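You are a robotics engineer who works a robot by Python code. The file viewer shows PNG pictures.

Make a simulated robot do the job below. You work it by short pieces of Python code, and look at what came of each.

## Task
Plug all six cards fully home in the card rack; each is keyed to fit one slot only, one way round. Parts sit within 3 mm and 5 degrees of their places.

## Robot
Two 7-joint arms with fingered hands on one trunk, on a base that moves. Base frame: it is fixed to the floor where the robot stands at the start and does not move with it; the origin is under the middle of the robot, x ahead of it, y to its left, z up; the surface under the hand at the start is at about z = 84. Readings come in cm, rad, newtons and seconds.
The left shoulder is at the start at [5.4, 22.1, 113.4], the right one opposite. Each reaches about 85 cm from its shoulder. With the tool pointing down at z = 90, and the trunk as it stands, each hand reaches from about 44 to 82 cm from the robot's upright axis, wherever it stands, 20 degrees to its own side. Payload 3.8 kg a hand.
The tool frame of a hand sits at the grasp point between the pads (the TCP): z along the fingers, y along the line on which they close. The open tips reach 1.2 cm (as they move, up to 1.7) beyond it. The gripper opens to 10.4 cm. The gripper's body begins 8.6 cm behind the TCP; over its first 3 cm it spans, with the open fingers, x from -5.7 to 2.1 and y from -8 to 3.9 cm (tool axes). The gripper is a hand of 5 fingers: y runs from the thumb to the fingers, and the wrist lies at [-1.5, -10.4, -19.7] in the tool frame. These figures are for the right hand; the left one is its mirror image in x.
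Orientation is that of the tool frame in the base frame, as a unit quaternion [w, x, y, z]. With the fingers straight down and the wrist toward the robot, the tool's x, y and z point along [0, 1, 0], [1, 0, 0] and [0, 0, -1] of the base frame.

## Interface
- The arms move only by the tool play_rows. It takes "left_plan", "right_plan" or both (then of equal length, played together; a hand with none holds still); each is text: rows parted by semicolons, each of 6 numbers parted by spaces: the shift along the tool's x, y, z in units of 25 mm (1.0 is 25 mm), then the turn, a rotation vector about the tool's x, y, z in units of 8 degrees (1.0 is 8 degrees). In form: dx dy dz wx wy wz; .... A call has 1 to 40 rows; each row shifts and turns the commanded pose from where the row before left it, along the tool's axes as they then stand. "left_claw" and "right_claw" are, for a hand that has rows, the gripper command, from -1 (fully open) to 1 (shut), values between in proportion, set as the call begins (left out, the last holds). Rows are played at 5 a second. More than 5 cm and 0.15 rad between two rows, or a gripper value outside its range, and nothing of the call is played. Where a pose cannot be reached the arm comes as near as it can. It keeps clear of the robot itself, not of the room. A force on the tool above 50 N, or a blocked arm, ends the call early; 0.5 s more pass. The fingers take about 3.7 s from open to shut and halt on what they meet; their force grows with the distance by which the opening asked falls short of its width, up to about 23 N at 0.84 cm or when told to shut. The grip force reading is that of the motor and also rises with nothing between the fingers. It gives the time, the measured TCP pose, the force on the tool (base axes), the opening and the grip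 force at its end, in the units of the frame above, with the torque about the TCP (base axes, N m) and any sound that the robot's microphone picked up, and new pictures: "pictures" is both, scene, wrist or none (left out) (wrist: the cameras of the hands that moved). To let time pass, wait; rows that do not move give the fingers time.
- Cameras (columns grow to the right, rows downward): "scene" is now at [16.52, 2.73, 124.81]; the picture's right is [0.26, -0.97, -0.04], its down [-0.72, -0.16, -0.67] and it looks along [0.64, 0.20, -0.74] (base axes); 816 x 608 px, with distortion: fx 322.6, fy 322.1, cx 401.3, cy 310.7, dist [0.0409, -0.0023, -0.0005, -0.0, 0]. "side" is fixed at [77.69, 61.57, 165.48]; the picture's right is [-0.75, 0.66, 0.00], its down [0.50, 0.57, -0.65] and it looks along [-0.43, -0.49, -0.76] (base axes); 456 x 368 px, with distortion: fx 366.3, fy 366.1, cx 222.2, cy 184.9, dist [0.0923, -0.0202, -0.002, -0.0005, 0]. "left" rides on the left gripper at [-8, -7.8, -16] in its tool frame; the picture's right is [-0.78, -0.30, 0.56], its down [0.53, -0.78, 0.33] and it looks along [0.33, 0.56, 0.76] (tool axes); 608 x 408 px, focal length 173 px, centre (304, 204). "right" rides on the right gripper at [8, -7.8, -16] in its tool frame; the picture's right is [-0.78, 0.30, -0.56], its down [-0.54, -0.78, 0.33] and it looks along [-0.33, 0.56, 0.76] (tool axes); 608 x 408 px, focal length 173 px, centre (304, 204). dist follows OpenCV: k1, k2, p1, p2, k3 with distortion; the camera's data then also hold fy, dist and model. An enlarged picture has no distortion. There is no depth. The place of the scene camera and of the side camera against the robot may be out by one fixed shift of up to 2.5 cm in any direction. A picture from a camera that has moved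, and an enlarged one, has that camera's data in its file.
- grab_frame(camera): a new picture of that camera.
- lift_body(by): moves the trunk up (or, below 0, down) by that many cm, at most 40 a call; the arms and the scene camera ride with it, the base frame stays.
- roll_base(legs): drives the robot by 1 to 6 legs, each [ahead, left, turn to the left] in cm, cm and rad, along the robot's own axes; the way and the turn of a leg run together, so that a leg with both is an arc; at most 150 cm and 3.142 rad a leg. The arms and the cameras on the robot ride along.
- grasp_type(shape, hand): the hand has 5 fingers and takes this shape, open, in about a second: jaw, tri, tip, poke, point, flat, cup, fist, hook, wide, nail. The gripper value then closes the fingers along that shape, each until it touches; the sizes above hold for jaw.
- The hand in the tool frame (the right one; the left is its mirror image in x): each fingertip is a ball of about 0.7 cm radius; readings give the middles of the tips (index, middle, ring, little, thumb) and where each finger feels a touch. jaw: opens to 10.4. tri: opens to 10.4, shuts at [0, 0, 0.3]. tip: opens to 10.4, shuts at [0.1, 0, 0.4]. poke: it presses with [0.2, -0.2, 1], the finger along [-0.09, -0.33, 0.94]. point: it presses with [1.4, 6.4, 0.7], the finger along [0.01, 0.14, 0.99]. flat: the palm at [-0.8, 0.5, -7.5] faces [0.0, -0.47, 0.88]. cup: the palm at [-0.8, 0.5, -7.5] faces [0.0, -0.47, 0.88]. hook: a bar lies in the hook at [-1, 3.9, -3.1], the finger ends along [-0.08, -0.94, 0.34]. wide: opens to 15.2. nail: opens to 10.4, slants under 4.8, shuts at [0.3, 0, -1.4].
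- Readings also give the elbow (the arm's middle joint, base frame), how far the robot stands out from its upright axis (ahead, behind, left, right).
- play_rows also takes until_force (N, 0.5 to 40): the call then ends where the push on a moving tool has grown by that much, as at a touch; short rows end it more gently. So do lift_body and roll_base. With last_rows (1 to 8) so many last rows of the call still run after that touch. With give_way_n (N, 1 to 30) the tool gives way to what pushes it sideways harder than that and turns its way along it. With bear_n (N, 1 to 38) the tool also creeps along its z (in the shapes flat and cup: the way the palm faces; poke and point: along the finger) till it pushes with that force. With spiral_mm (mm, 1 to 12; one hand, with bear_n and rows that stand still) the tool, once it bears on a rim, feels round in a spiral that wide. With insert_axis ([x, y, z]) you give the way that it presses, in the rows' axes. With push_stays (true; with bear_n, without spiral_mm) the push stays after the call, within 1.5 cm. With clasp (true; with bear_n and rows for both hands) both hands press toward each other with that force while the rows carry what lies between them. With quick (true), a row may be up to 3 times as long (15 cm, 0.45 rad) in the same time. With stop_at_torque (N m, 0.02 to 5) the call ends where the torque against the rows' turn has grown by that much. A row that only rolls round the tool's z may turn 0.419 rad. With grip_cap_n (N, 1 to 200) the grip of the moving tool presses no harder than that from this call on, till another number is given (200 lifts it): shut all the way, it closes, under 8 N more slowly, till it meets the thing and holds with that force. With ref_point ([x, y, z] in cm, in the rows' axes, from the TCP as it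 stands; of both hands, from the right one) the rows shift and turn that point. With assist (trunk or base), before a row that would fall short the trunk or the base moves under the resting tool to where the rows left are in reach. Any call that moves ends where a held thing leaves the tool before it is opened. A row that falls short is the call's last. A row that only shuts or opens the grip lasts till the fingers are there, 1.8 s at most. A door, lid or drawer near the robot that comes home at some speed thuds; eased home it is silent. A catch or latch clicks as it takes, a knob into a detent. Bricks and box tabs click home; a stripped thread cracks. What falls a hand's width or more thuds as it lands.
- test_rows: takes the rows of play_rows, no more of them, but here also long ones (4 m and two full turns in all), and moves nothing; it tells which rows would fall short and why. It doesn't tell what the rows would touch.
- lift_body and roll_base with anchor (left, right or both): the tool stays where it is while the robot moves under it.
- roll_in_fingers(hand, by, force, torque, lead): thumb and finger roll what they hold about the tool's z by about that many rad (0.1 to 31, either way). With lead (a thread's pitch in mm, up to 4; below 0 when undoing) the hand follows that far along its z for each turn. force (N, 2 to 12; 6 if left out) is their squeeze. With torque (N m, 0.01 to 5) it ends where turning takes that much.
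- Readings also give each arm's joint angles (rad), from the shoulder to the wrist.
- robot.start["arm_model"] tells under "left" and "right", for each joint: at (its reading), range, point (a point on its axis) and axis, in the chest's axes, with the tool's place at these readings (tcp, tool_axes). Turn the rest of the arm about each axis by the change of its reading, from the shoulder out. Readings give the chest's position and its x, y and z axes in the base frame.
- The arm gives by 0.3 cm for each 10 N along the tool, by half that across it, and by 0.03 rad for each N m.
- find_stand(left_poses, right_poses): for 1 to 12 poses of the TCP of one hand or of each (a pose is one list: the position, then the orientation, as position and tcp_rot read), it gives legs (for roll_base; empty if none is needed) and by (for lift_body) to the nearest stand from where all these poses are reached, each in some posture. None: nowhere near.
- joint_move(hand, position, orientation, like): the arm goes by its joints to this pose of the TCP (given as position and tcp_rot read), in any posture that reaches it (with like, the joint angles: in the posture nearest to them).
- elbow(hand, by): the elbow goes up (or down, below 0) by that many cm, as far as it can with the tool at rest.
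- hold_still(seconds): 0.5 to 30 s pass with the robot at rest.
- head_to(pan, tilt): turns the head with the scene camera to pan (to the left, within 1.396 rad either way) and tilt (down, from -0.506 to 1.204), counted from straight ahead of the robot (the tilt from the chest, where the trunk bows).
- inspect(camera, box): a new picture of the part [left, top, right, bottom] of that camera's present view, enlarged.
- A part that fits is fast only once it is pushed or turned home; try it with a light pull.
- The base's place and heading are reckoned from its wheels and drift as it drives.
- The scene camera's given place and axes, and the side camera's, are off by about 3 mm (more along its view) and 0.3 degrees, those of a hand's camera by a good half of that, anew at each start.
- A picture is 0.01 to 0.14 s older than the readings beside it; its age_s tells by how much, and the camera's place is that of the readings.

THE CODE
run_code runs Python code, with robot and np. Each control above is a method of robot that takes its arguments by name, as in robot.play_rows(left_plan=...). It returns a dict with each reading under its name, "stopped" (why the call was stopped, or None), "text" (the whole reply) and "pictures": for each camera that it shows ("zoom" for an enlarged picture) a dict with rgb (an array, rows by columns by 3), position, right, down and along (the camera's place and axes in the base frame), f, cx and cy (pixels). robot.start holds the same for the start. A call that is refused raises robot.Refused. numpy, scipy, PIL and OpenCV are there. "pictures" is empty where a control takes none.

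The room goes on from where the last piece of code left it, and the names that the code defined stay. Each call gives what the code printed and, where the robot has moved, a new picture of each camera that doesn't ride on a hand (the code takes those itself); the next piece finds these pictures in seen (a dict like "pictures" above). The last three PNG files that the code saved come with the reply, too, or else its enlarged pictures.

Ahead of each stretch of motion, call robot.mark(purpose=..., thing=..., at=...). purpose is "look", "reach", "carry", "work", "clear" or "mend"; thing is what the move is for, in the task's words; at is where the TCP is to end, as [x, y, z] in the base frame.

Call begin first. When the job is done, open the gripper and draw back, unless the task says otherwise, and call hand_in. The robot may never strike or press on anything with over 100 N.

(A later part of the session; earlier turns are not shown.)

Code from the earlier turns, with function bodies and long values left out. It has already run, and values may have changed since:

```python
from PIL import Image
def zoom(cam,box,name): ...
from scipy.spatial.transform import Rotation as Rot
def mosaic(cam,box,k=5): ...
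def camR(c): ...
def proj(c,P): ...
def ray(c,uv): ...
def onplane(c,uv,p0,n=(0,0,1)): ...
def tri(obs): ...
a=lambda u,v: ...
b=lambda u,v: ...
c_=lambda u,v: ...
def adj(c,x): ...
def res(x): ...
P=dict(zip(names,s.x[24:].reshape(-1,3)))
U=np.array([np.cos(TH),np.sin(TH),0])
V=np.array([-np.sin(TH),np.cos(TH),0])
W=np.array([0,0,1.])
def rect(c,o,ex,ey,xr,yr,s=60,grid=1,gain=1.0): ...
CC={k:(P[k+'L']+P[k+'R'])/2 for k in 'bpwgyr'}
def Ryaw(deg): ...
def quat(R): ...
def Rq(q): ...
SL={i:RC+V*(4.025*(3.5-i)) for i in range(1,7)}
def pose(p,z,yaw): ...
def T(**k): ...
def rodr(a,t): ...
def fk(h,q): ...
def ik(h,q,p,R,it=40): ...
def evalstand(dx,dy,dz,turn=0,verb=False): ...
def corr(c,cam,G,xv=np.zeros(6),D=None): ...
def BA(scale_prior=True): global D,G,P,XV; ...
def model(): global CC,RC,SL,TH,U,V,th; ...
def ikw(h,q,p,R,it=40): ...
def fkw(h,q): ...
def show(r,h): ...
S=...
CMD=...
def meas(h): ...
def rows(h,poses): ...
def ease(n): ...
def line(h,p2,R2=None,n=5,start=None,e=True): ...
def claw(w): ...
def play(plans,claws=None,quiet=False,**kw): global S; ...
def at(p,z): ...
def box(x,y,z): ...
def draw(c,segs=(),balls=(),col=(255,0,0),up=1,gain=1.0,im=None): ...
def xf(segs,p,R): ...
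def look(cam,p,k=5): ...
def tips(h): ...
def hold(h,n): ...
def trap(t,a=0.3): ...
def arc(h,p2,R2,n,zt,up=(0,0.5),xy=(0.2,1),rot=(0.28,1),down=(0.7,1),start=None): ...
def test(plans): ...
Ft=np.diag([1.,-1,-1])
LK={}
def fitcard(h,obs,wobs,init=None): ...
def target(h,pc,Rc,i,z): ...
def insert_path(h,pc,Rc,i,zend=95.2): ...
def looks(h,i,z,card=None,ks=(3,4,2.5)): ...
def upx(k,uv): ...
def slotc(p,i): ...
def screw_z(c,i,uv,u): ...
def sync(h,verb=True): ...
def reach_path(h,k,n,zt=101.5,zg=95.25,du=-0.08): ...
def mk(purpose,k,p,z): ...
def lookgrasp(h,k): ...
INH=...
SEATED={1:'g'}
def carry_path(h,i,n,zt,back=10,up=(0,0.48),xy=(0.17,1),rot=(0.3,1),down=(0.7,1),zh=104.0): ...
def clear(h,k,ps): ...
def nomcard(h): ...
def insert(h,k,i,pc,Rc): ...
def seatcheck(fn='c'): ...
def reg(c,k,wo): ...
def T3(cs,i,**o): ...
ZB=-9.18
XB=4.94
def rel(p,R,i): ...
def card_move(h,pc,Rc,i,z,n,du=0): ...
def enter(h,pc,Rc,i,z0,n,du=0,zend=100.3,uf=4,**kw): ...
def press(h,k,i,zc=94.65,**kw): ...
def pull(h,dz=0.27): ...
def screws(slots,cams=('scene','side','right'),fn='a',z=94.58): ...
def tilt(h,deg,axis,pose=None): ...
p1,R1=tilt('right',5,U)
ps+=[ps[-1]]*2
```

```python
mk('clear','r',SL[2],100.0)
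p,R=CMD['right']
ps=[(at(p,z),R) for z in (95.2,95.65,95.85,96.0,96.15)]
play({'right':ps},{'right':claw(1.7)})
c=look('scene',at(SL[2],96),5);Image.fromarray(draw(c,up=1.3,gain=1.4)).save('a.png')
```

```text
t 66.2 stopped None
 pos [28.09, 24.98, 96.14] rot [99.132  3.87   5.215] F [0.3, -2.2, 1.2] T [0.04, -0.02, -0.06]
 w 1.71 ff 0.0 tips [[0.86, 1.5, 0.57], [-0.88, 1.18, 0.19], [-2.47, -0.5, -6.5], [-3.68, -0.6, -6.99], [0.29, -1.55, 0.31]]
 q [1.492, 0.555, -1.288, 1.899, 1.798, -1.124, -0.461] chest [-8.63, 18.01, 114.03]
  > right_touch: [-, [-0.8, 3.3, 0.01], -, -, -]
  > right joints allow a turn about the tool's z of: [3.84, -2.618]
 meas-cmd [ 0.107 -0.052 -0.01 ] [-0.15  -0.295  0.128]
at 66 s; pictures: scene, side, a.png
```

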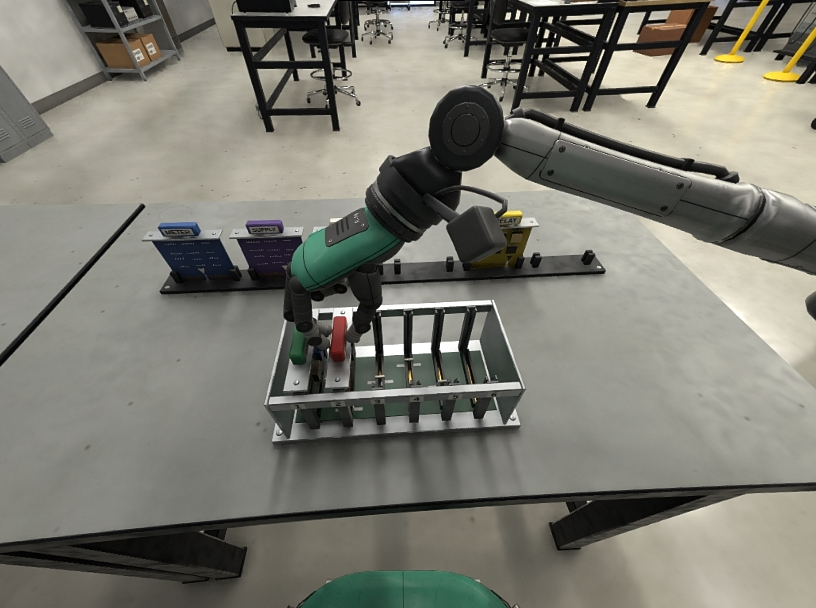

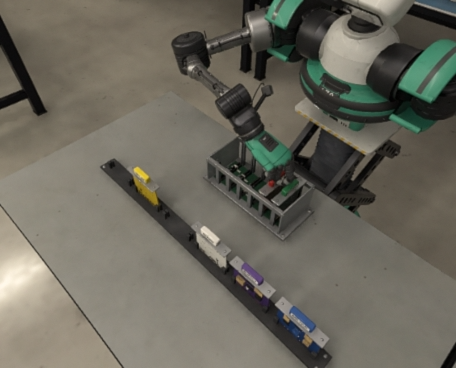

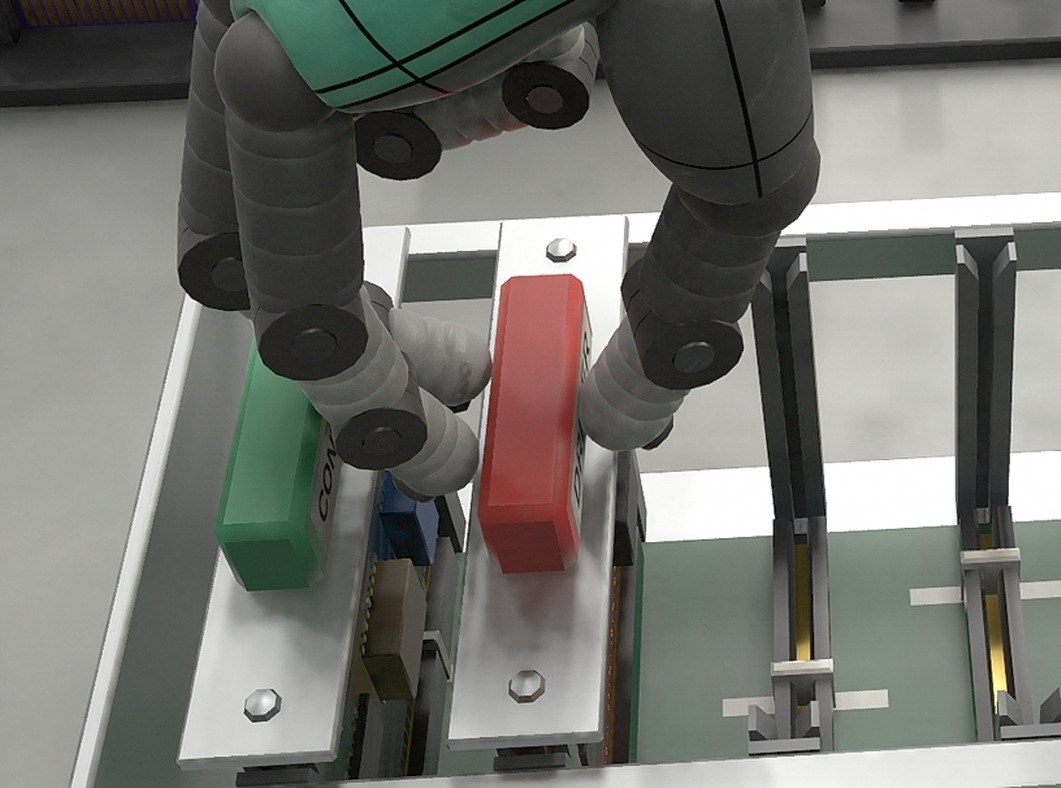

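```python
mk('reach','y',CC['y'],95.3)
ps=reach_path('right','y',27,zg=95.33,du=-0.1)
full=[CMD['right']]+ps;print(max(Rot.from_matrix(a[1].T@b[1]).magnitude() for a,b in zip(full,full[1:])))
r=test({'right':ps})
if 'every row is in reach' in r:
    play({'right':ps},{'right':claw(2.1)})
    lookgrasp('right','y')
```

```text
0.14087798904167464
every row is in reach
right fingertips at the last pose, as now bent (base frame): [[53.8, 2.3, 94.8], [53.6, 0.6, 95.1], [52.0, -1.2, 101.8], [52.0, -2.4, 102.3], [50.7, 1.5, 95.0]]
t 71.9 stopped None
 pos [52.34, 1.36, 95.19] rot [3.486 0.246 0.074] F [0.7, -0.5, -0.1] T [0.0, -0.02, 0.0]
 w 2.33 ff 0.0 tips [[0.88, 1.83, 0.42], [-0.9, 1.84, 0.41], [-2.48, -0.71, -5.53], [-3.65, -0.74, -6.21], [-0.01, -1.86, 0.26]]
 q [1.67, 0.796, -1.454, 1.627, 1.077, -1.194, 0.836] chest [-8.65, 18.05, 114.06]
  > right joints allow a turn about the tool's z of: [1.92, -1.745]
 meas-cmd [-0.022  0.04  -0.14 ] [0.074 0.245 0.243]
at 72 s; pictures: scene, side, a.png, c.png
```

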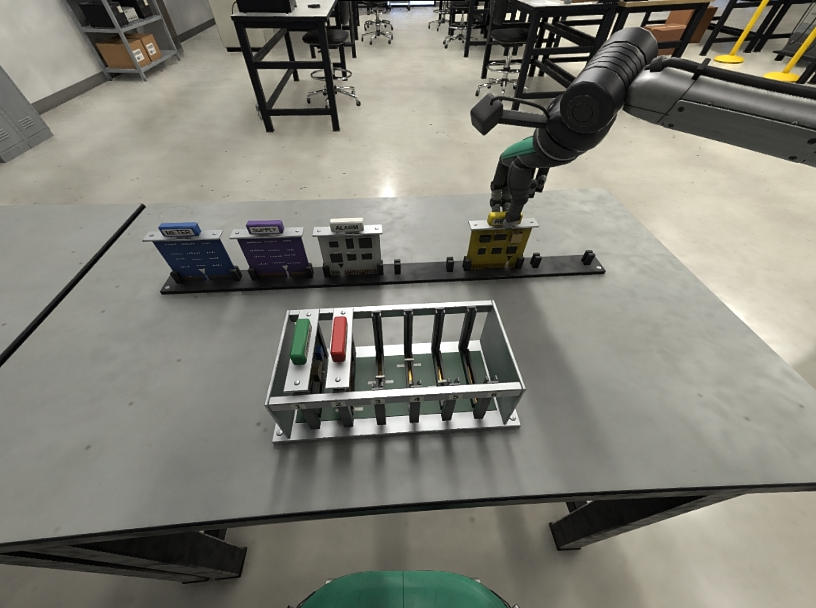

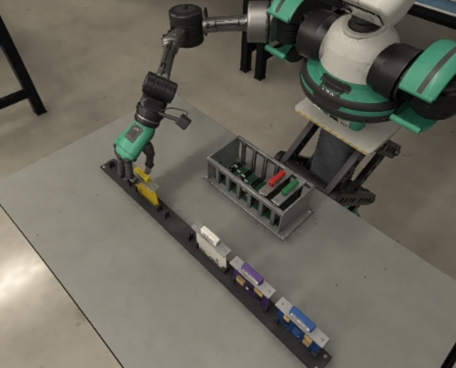

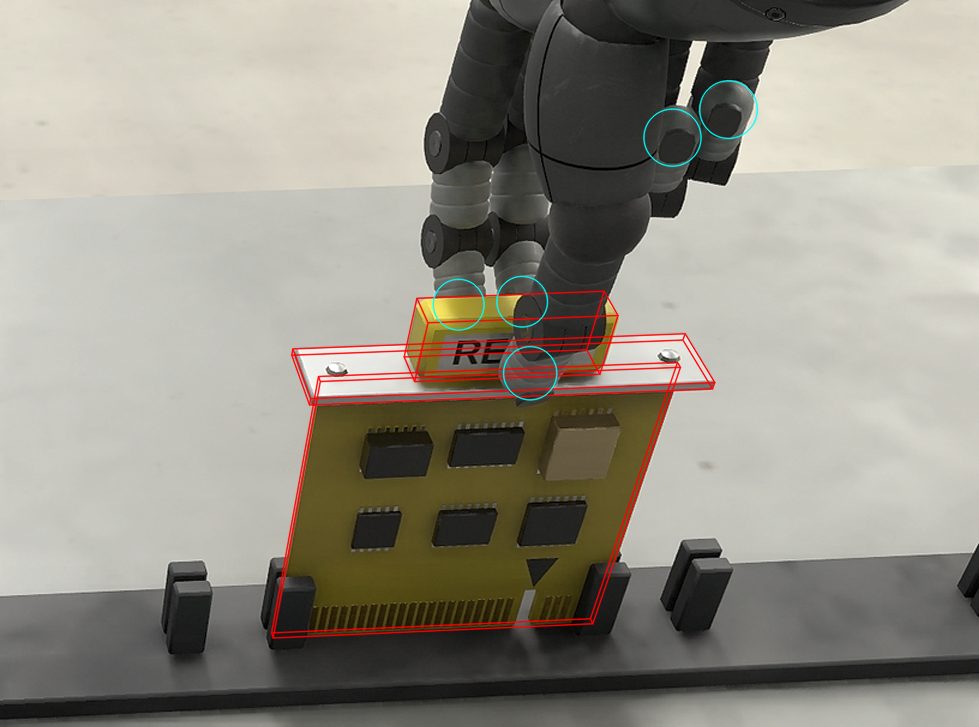

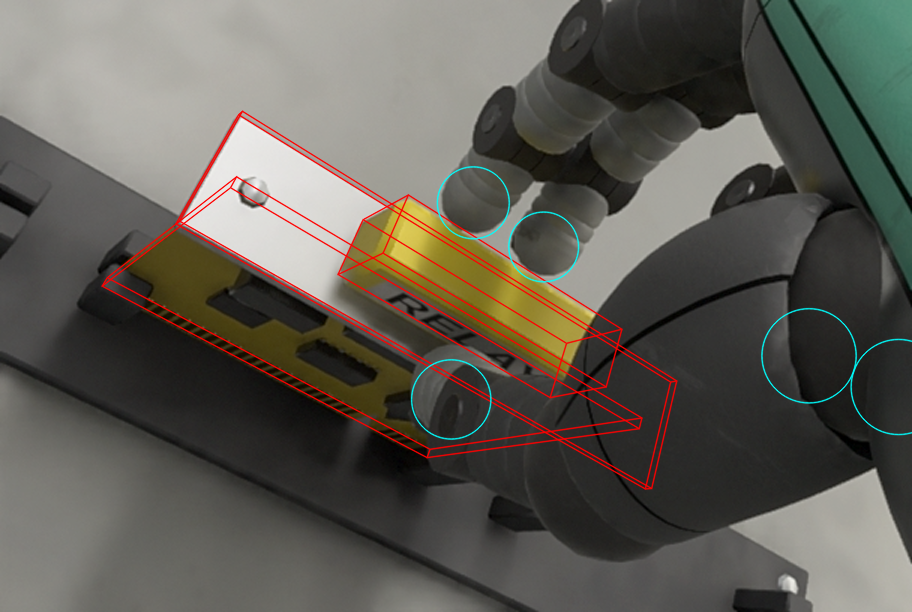

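```python
SEATED[2]='r'
INH['right']=(np.array([-0.12,-0.08,1.35]),Rot.from_rotvec(np.radians([1.5,0,0])).as_matrix()@Ft)
play({'right':hold('right',1)},{'right':1.0},grip_cap_n=10)
ps=carry_path('right',4,24,106.5,zh=103.8);clear('right','y',ps);r=test({'right':ps})
if 'every row is in reach' in r and S['right_finger_force']>7 and 0.6<S['right_gripper_width']<1.4:
    mk('carry','y',SL[4],95.8)
    play({'right':ps})
    looks('right',4,98,ks=(3,4,2.5))
```

```text
t 73.4 stopped None
 pos [52.35, 1.37, 95.16] rot [3.486 0.246 0.074] F [-0.2, 0.2, -0.3] T [0.0, -0.05, 0.03]
 w 1.24 ff 10.1 tips [[0.96, 1.2, 0.44], [-0.77, 1.16, 0.25], [-2.43, -0.67, -6.14], [-3.7, -0.73, -6.64], [0.01, -1.35, 0.09]]
 q [1.67, 0.796, -1.454, 1.627, 1.077, -1.194, 0.836] chest [-8.64, 18.04, 114.06]
  > right_touch: [[0.92, 0.7, 0.46], [-0.83, 0.69, 0.22], -, -, [-0.02, -0.68, 0.16]]
  > right joints allow a turn about the tool's z of: [1.92, -1.745]
 meas-cmd [-0.012  0.05  -0.17 ] [0.074 0.245 0.243]
{'rack': 0.9} max step 2.53015741790514 0.133585685740473
[[0.0, 0.0, 0.2], [0.0, 0.0, 0.8], [0.0, 0.0, 1.8], [0.0, 0.0, 3.1], [-0.1, 0.0, 4.5], [-0.4, 0.0, 5.9], [-1.0, 0.0, 7.3], [-1.9, 0.1, 8.7], [-3.0, 0.4, 9.9]]
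every row is in reach
right fingertips at the last pose, as now bent (base frame): [[27.4, 18.0, 104.8], [29.1, 18.1, 104.9], [30.8, 16.1, 111.3], [32.0, 16.2, 111.8], [28.5, 15.6, 104.9]]
t 78.7 stopped None
 pos [28.39, 16.89, 105.18] rot [93.089  0.272  1.597] F [0.1, 0.6, -0.1] T [0.03, 0.02, 0.02]
 w 1.22 ff 10.1 tips [[0.94, 1.13, 0.39], [-0.94, 1.24, 0.41], [-2.54, -0.42, -6.53], [-3.78, -0.46, -7.09], [0.11, -1.32, 0.13]]
 q [1.672, 0.766, -1.173, 2.011, 1.929, -1.281, -0.358] chest [-8.62, 18.05, 113.98]
  > right_touch: [[0.91, 0.76, 0.39], [-0.86, 0.54, 0.29], -, -, [-0.01, -0.72, 0.19]]
  > right joints allow a turn about the tool's z of: [3.84, -2.618]
 meas-cmd [0.008 0.007 0.028] [ 0.099  0.191 -0.147]
at 79 s; pictures: scene, side, a.png, b.png, c.png
```

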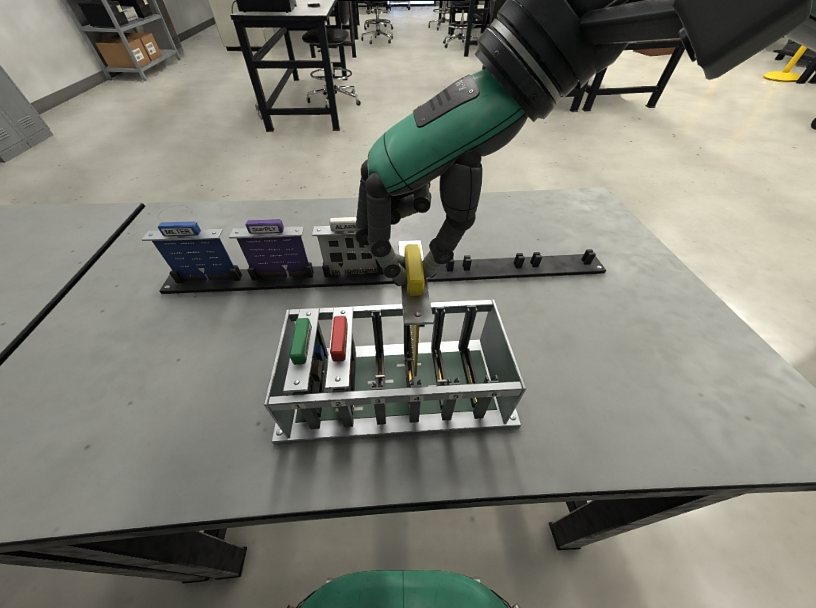

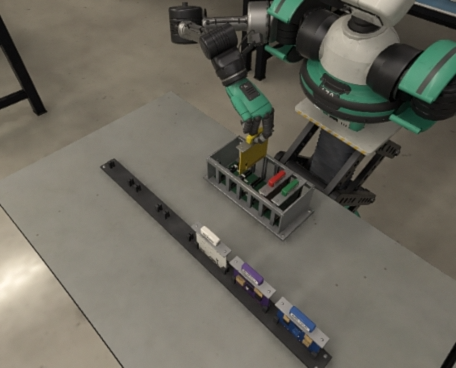

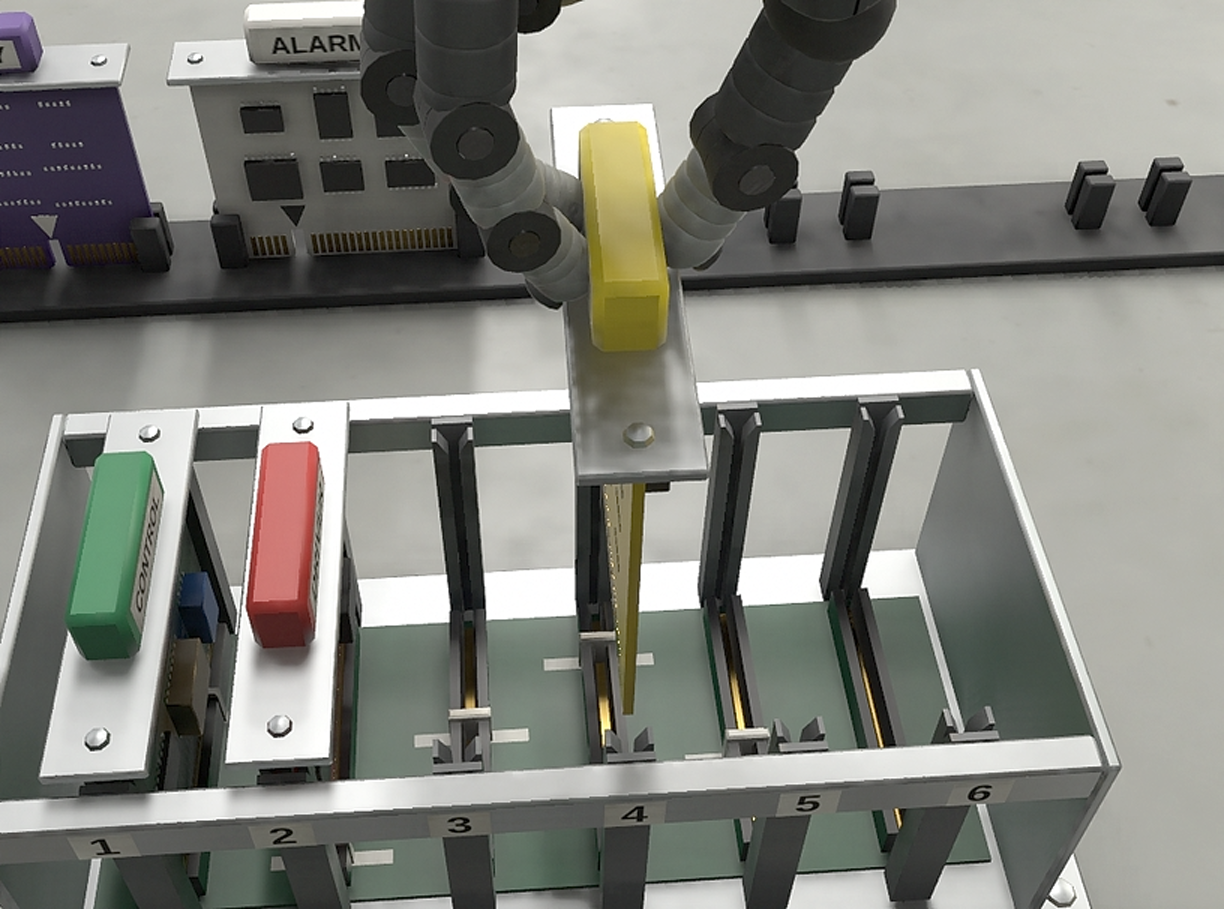

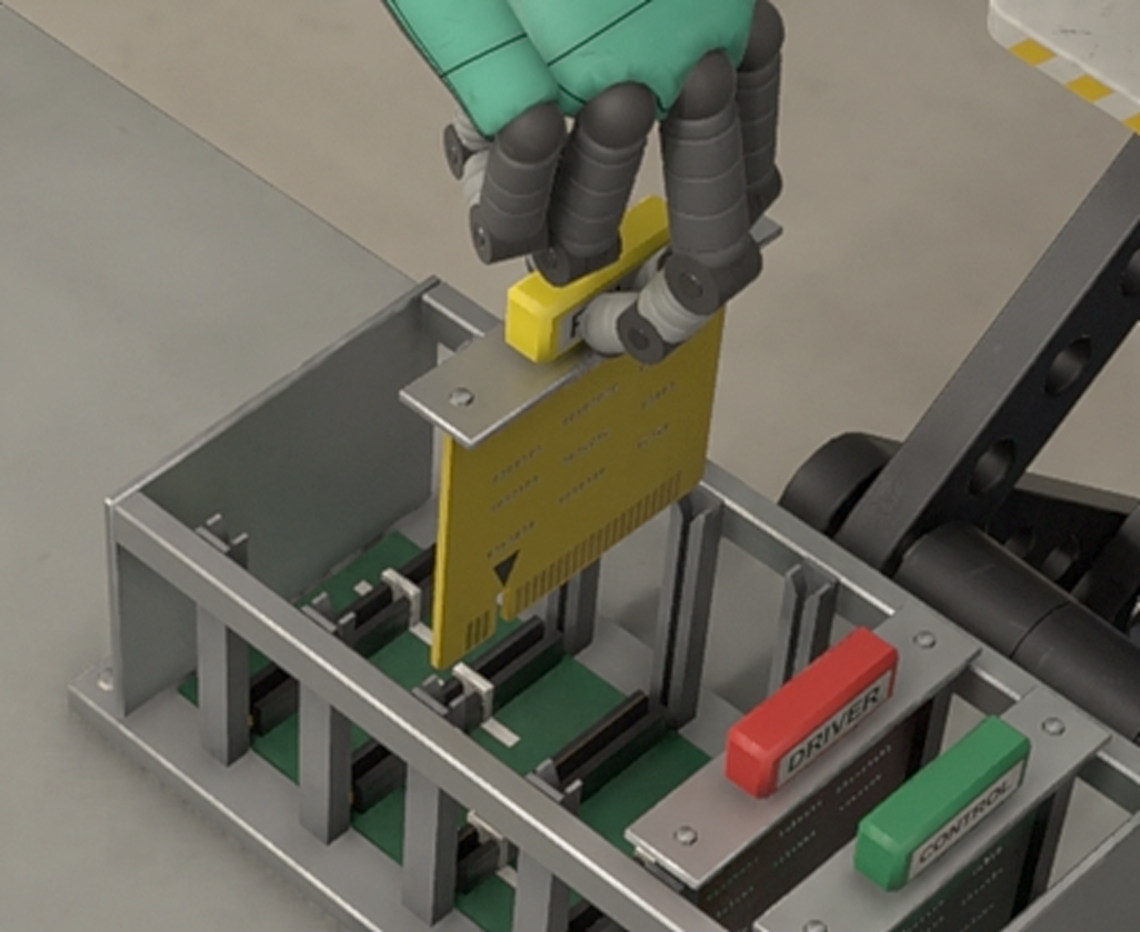

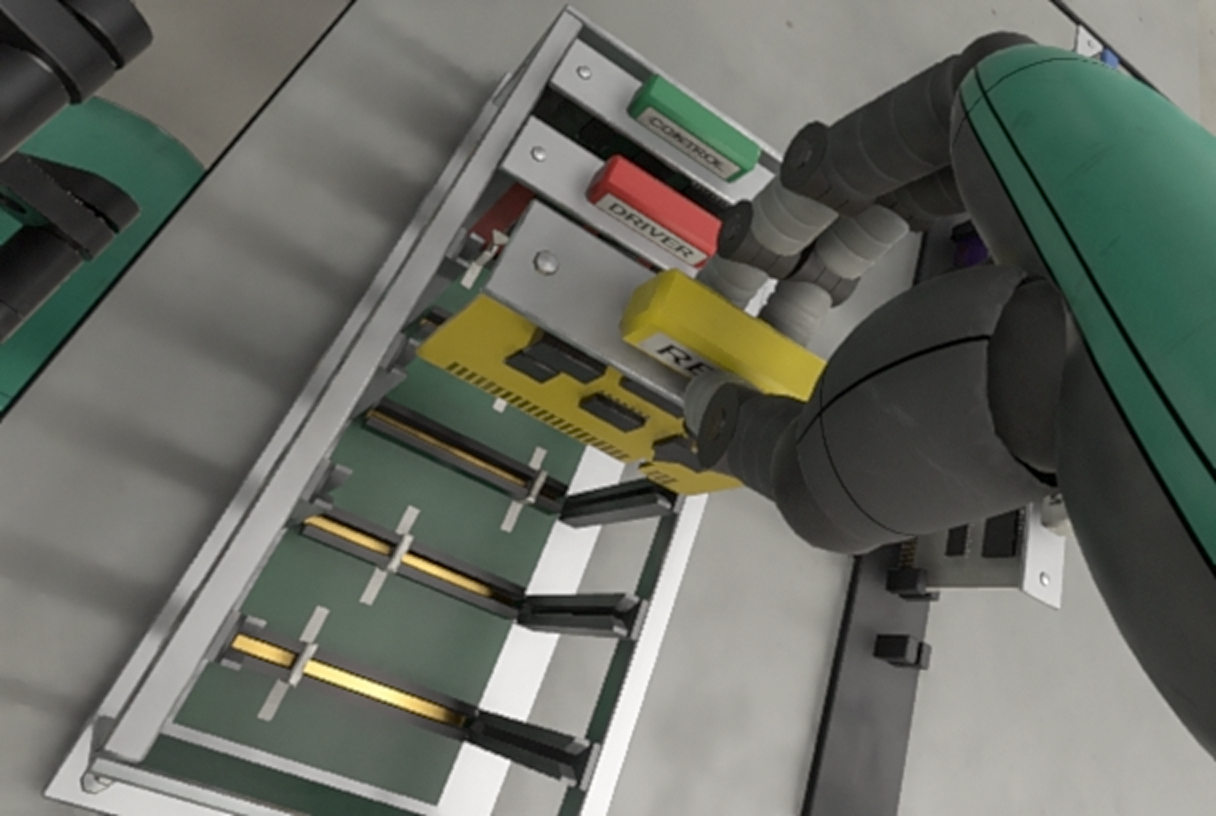

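```python
wo={'scene':dict(wL=(195,58),pR=(99,60),k3=(470,712),k5=(747,733)),
  'side':dict(k6=(401,579),k5=(472,675)),
  'right':dict(k4=(535,485),k5=(399,553),k6=(301,664),wR=(1045,579))}
B_={k:reg(LK[k],k,wo[k]) for k in wo}
P['1n']=T3(B_,1,scene=(97,738),side=(1053,726));P['2n']=T3(B_,2,scene=(279,725),side=(924,638));P['2f']=T3(B_,2,scene=(303,425),side=(685,834))
wo['right'].update({'1n':(585,73),'2n':(538,154)})
pc,Rc=fitcard('right',{'scene':[((4.6,0,.1),(639,435)),((XB,0,ZB),(628,714)),((5.5,-1.2,0),(576,475)),((5.5,1.2,0),(707,471)),((-5.5,-1.2,0),(550,107)),((-5.5,1.2,0),(654,104))],
 'side':[((-4.6,0,.1),(461,397)),((-XB,0,ZB),(438,666)),((XB,-.12,ZB),(701,484)),((-2.7,-.12,-7.85),(504,589)),((-5.5,-1.2,0),(468,442)),((-5.5,1.2,0),(400,392)),((5.5,-1.2,0),(782,227))],
 'right':[((4.6,0,.1),(546,262)),((XB,.12,ZB),(416,353)),((-XB,.12,ZB),(684,495))]},wo)
rel(pc,Rc,4)
```

```text
[-4.604  0.067 94.565] [[-0.5, 0.2], [-0.4, -0.1]]
    [-4.568 -0.036 94.637] [[0.1, -0.1], [0.1, 0.0]]
    [ 4.62  -0.024 94.569] [[0.0, -0.0], [0.0, 0.0]]
scene [[-0.7, -1.7], [-1.8, 0.3], [-1.1, 2.5], [2.4, 1.2], [-0.3, 0.3], [0.4, -0.2]] | [[-0.1, 0.3], [0.1, 0.5], [-0.2, -1.2], [0.4, -0.8]] [ 0.024  0.028 -0.043] [-0.005 -0.033  0.023]
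side [[-0.2, -1.0], [-1.8, 1.6], [1.0, -4.1], [-0.2, 0.9], [2.2, 1.7], [-2.5, -0.5], [2.1, 0.1]] | [[-0.4, 0.7], [0.2, 0.7]] [ 0.005  0.005 -0.004] [ 0.01 -0.01  0.  ]
right [[1.2, 1.6], [-0.3, -0.1], [2.0, 0.8]] | [[0.7, 0.5], [0.6, -0.6], [0.4, -0.0], [-2.5, 0.4], [-0.8, -0.3], [1.1, 0.1]] [ 0.269  0.059 -0.086] [ 0.022 -0.032 -0.037]
in hand [-0.238 -0.052  1.382] [ 1.666 -0.218  0.663]
   (0, 0, 0) [  0.123   0.038 103.797]
   (4.94, 0, -9.18) [-4.813  0.099 94.615]
   (-4.94, 0, -9.18) [ 5.066 -0.042 94.619]
at 79 s; pictures: none, as the robot has not moved
```

```python
enter('right',pc,Rc,4,103.2,3)
looks('right',4,95,ks=(4,5,3))
```

```text
t 81.4 stopped None
 pos [28.3, 16.82, 101.85] rot [93.895  0.284  1.596] F [-0.9, -0.4, -1.2] T [0.0, -0.01, -0.01]
 w 1.12 ff 9.9 tips [[0.94, 1.13, 0.39], [-0.89, 1.12, 0.48], [-2.54, -0.42, -6.53], [-3.78, -0.46, -7.09], [0.02, -1.26, 0.29]]
 q [1.6, 0.789, -1.201, 2.046, 1.88, -1.237, -0.398] chest [-8.62, 18.04, 113.98]
  > right_touch: [[0.96, 0.65, 0.35], [-0.99, 0.67, 0.31], -, -, [-0.04, -0.77, 0.29]]
  > right joints allow a turn about the tool's z of: [3.84, -2.618]
 meas-cmd [ 0.034 -0.017  0.181] [-0.005  0.059 -0.081]
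at 81 s; pictures: scene, side, a.png, b.png, c.png
```

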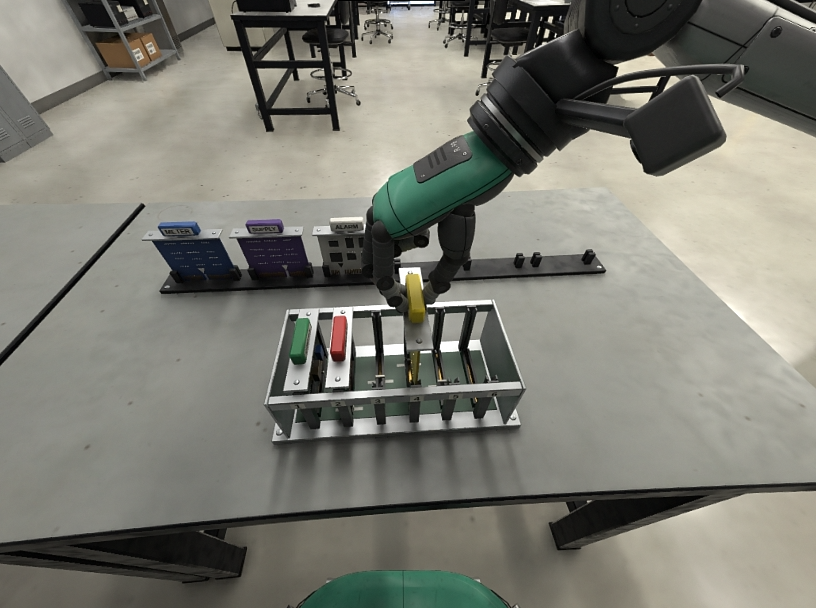

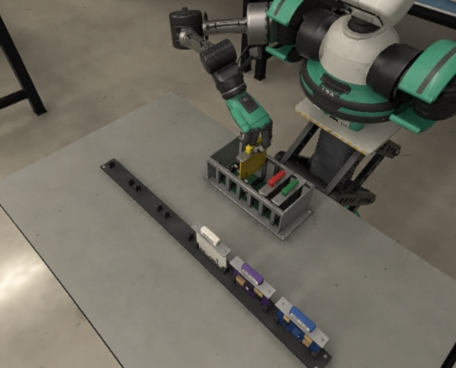

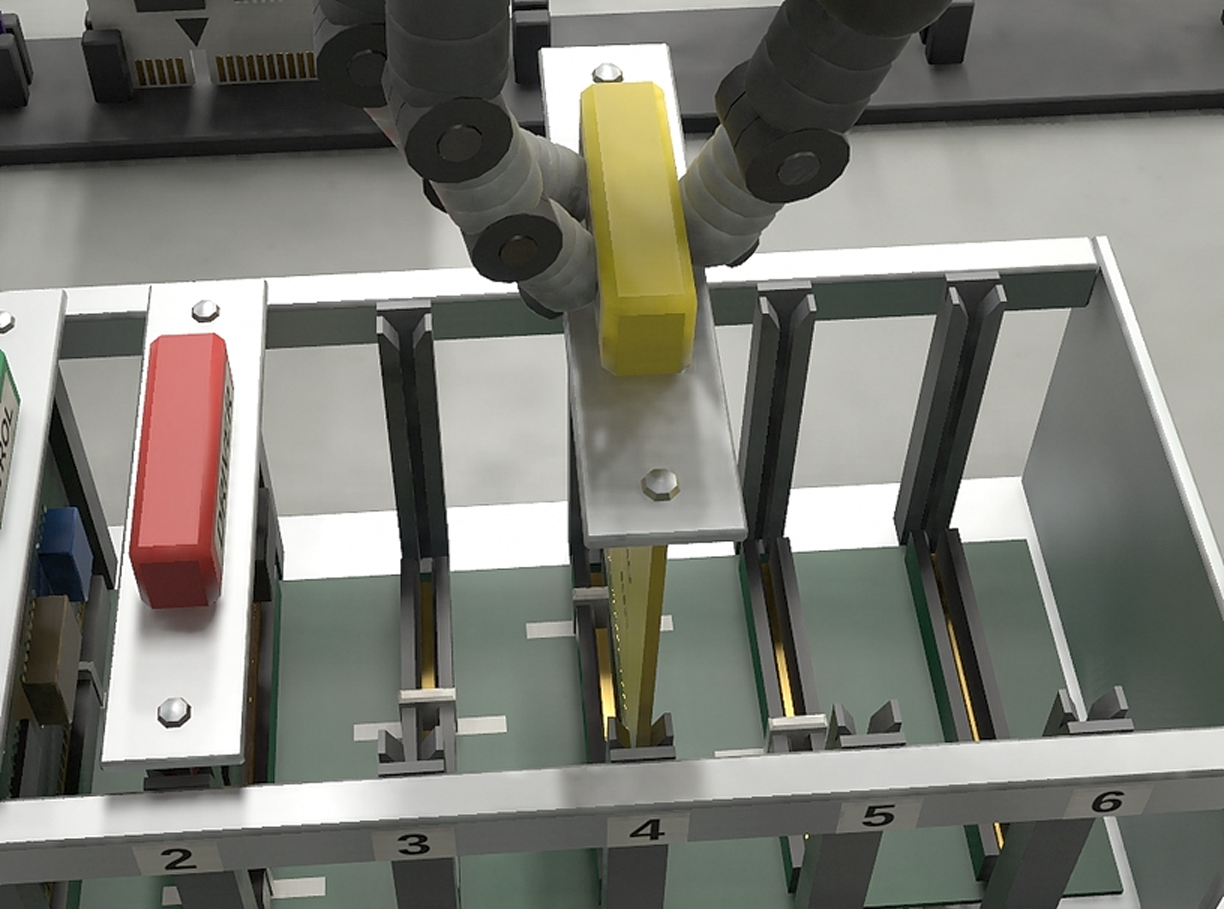

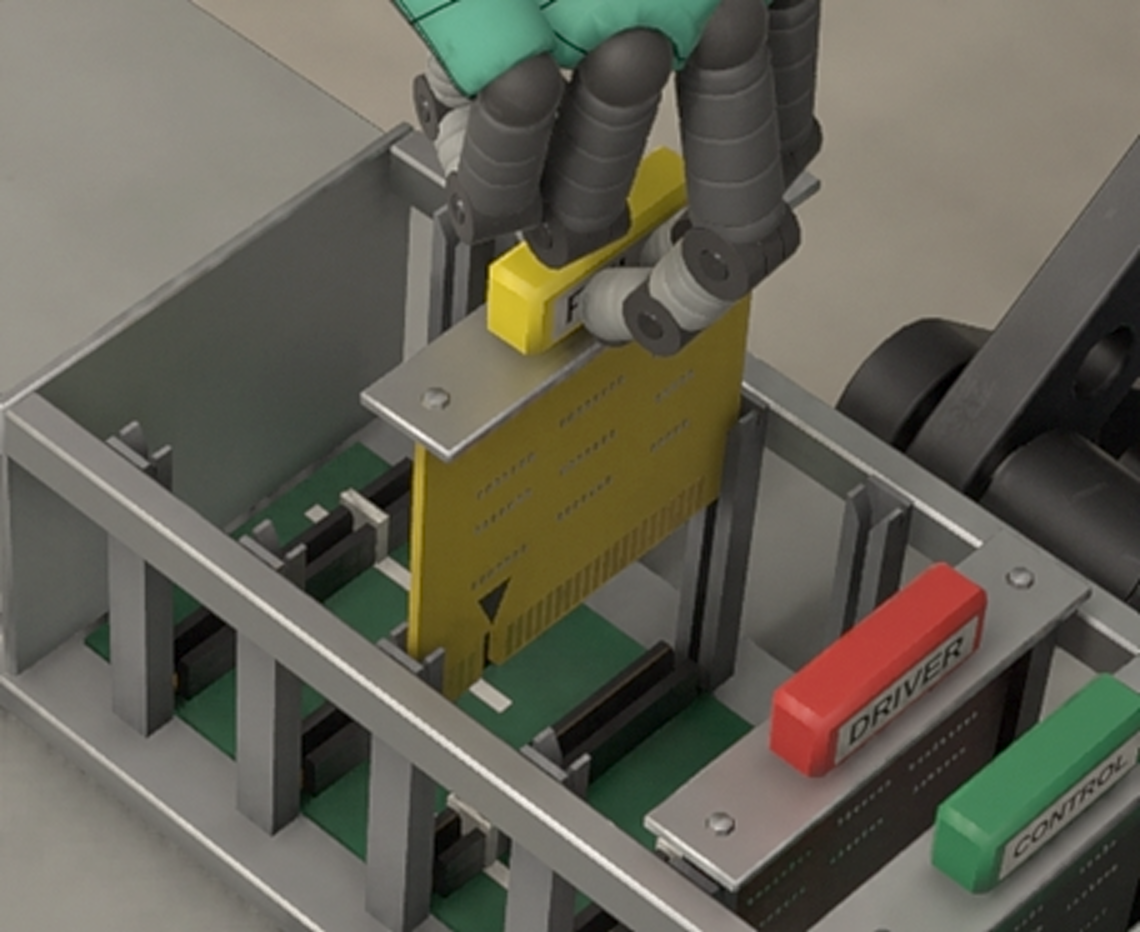

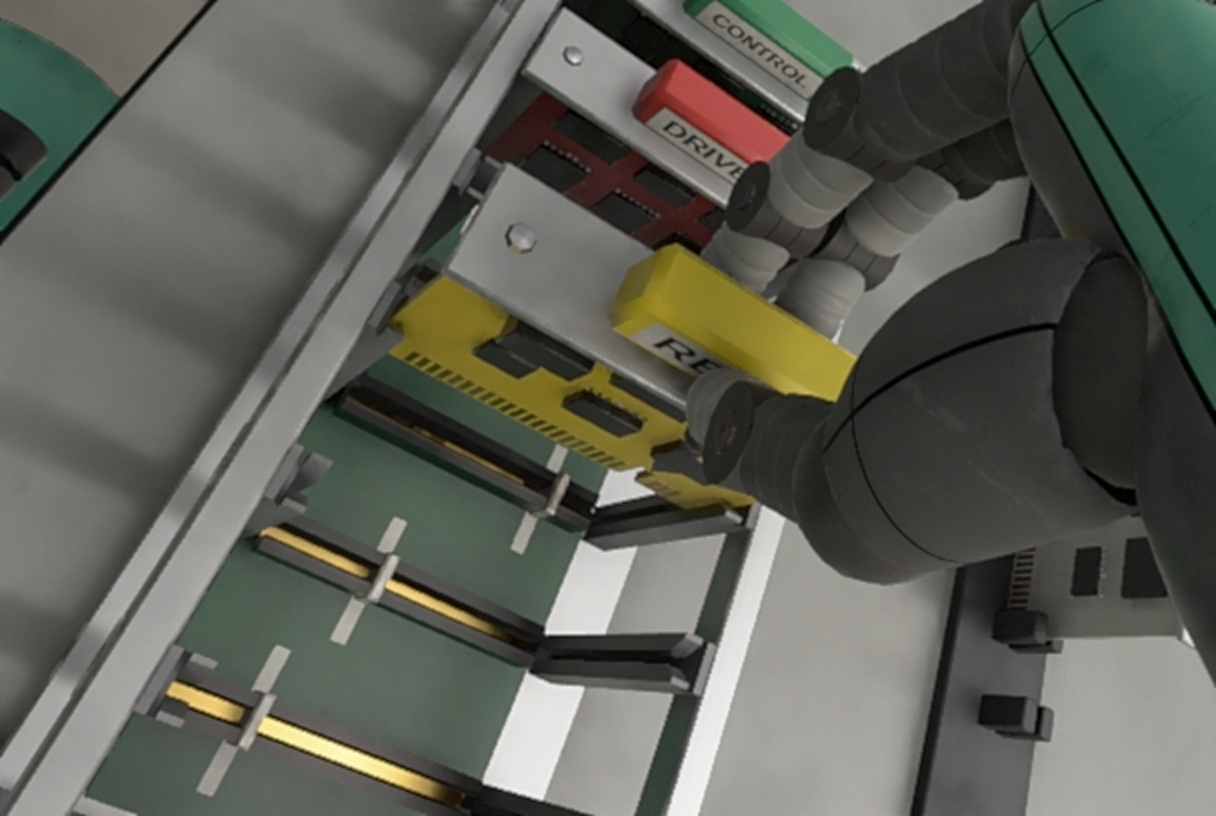

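```python
press('right','y',4,zc=94.65,grip_cap_n=15)
screws([2,4])
```

```text
t 85.6 stopped None
 pos [28.11, 17.04, 95.65] rot [93.785 -0.046  2.066] F [0.9, 0.1, 21.6] T [0.01, 0.07, -0.03]
 w 1.13 ff 14.6 tips [[0.78, 1.13, 0.32], [-1.06, 1.17, 0.33], [-2.54, -0.42, -6.53], [-3.78, -0.46, -7.09], [-0.08, -1.3, 0.19]]
 q [1.503, 0.82, -1.279, 2.079, 1.778, -1.129, -0.449] chest [-8.68, 18.07, 114.04]
  > right_touch: [[0.98, 0.92, 0.71], [-1.05, 0.59, 0.45], -, -, [-0.08, -0.8, 0.29]]
  > right joints allow a turn about the tool's z of: [2.967, -2.793]
  > heard: snap
 meas-cmd [-0.156  0.203  1.   ] [ 0.465 -0.267 -0.201]
at 86 s; pictures: scene, side, a.png
```

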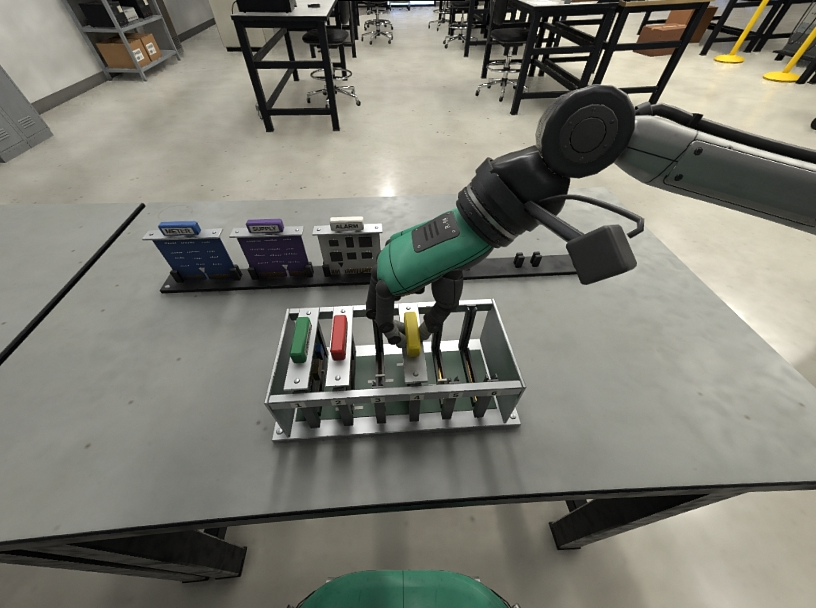

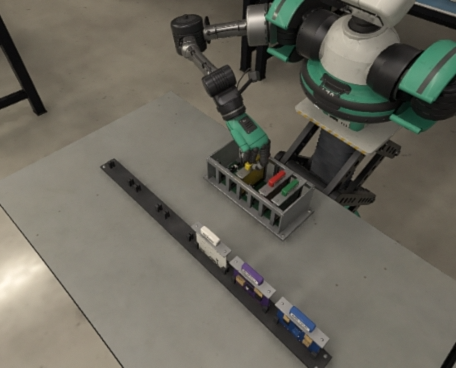

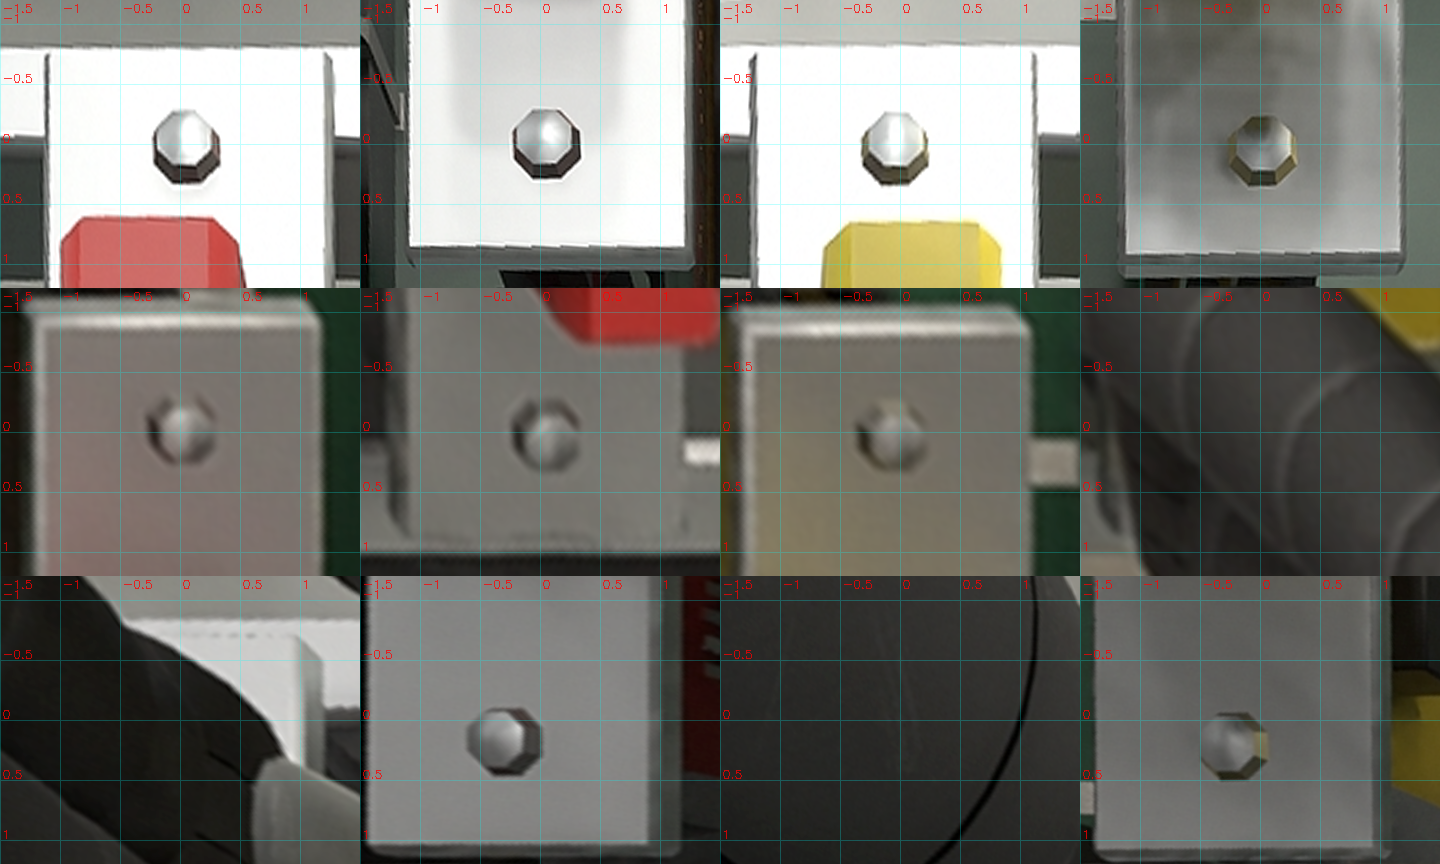

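```python
SEATED[4]='y'
z0=meas('right')[0][2]
pull('right',0.36)
def release(h,k,i,w=2.1,dv=0):
    mk('clear',k,SL[i],100.0)
    p,R=CMD[h]
    play({h:[(p+d*W+dv*V*d/0.2,R) for d in (0.02,0.05,0.1,0.2)]},{h:claw(w)})
    return S[h+'_finger_force']<2 and S[h+'_gripper_width']>1.5
if meas('right')[0][2]<z0+0.35 and S['right_contact_force'][2]<-2:
    if release('right','y',4):
        mk('reach','w',CC['w'],95.3)
        ps=reach_path('right','w',25,zg=95.33,du=-0.1)
        if 'every row is in reach' in test({'right':ps}):
            play({'right':ps});lookgrasp('right','w');screws([2,4],('scene','side'),'b')
```

```text
t 86.9 stopped None
 pos [28.2, 16.96, 95.87] rot [93.893  0.394  1.478] F [-1.2, 0.8, -5.9] T [-0.01, 0.02, 0.0]
 w 1.06 ff 14.7 tips [[0.9, 1.15, 0.42], [-0.87, 1.15, 0.46], [-2.54, -0.42, -6.53], [-3.78, -0.46, -7.09], [-0.09, -1.17, 0.26]]
 q [1.508, 0.815, -1.274, 2.077, 1.782, -1.147, -0.442] chest [-8.53, 18.13, 113.9]
  > right_touch: [[0.9, 0.62, 0.29], [-1.0, 0.67, 0.48], -, -, [-0.03, -0.66, 0.29]]
  > right joints allow a turn about the tool's z of: [3.665, -2.793]
 meas-cmd [-0.066  0.123 -0.14 ] [-0.124  0.169 -0.079]
t 89.8 stopped None
 pos [28.27, 16.82, 96.32] rot [93.893  0.394  1.478] F [-0.1, 0.5, -0.2] T [0.0, 0.01, 0.0]
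 w 2.05 ff 0.1 tips [[0.89, 1.71, 0.46], [-0.91, 1.74, 0.39], [-2.48, -0.68, -5.58], [-3.6, -0.8, -6.18], [0.03, -1.84, 0.31]]
 q [1.511, 0.815, -1.269, 2.075, 1.787, -1.15, -0.44] chest [-8.56, 18.12, 113.91]
  > right joints allow a turn about the tool's z of: [3.665, -2.793]
 meas-cmd [ 0.004 -0.017  0.11 ] [-0.124  0.169 -0.079]
every row is in reach
right fingertips at the last pose, as now bent (base frame): [[52.5, 27.5, 94.9], [52.7, 25.7, 94.9], [50.3, 24.0, 100.9], [50.3, 22.9, 101.5], [49.1, 26.4, 95.0]]
t 95.1 stopped None
 pos [51.05, 26.57, 95.34] rot [ 3.324  0.162 -0.005] F [-0.5, -0.1, 0.0] T [0.01, -0.03, 0.01]
 w 2.05 ff 0.0 tips [[0.89, 1.71, 0.46], [-0.91, 1.74, 0.39], [-2.48, -0.68, -5.58], [-3.6, -0.8, -6.18], [0.03, -1.84, 0.31]]
 q [1.752, 0.112, -1.555, 1.267, 1.004, -1.314, 1.168] chest [-8.54, 18.15, 114.02]
  > right joints allow a turn about the tool's z of: [0.873, -1.571]
 meas-cmd [0.163 0.089 0.01 ] [-0.005  0.162  0.081]
at 95 s; pictures: scene, side, a.png, c.png, b.png
```

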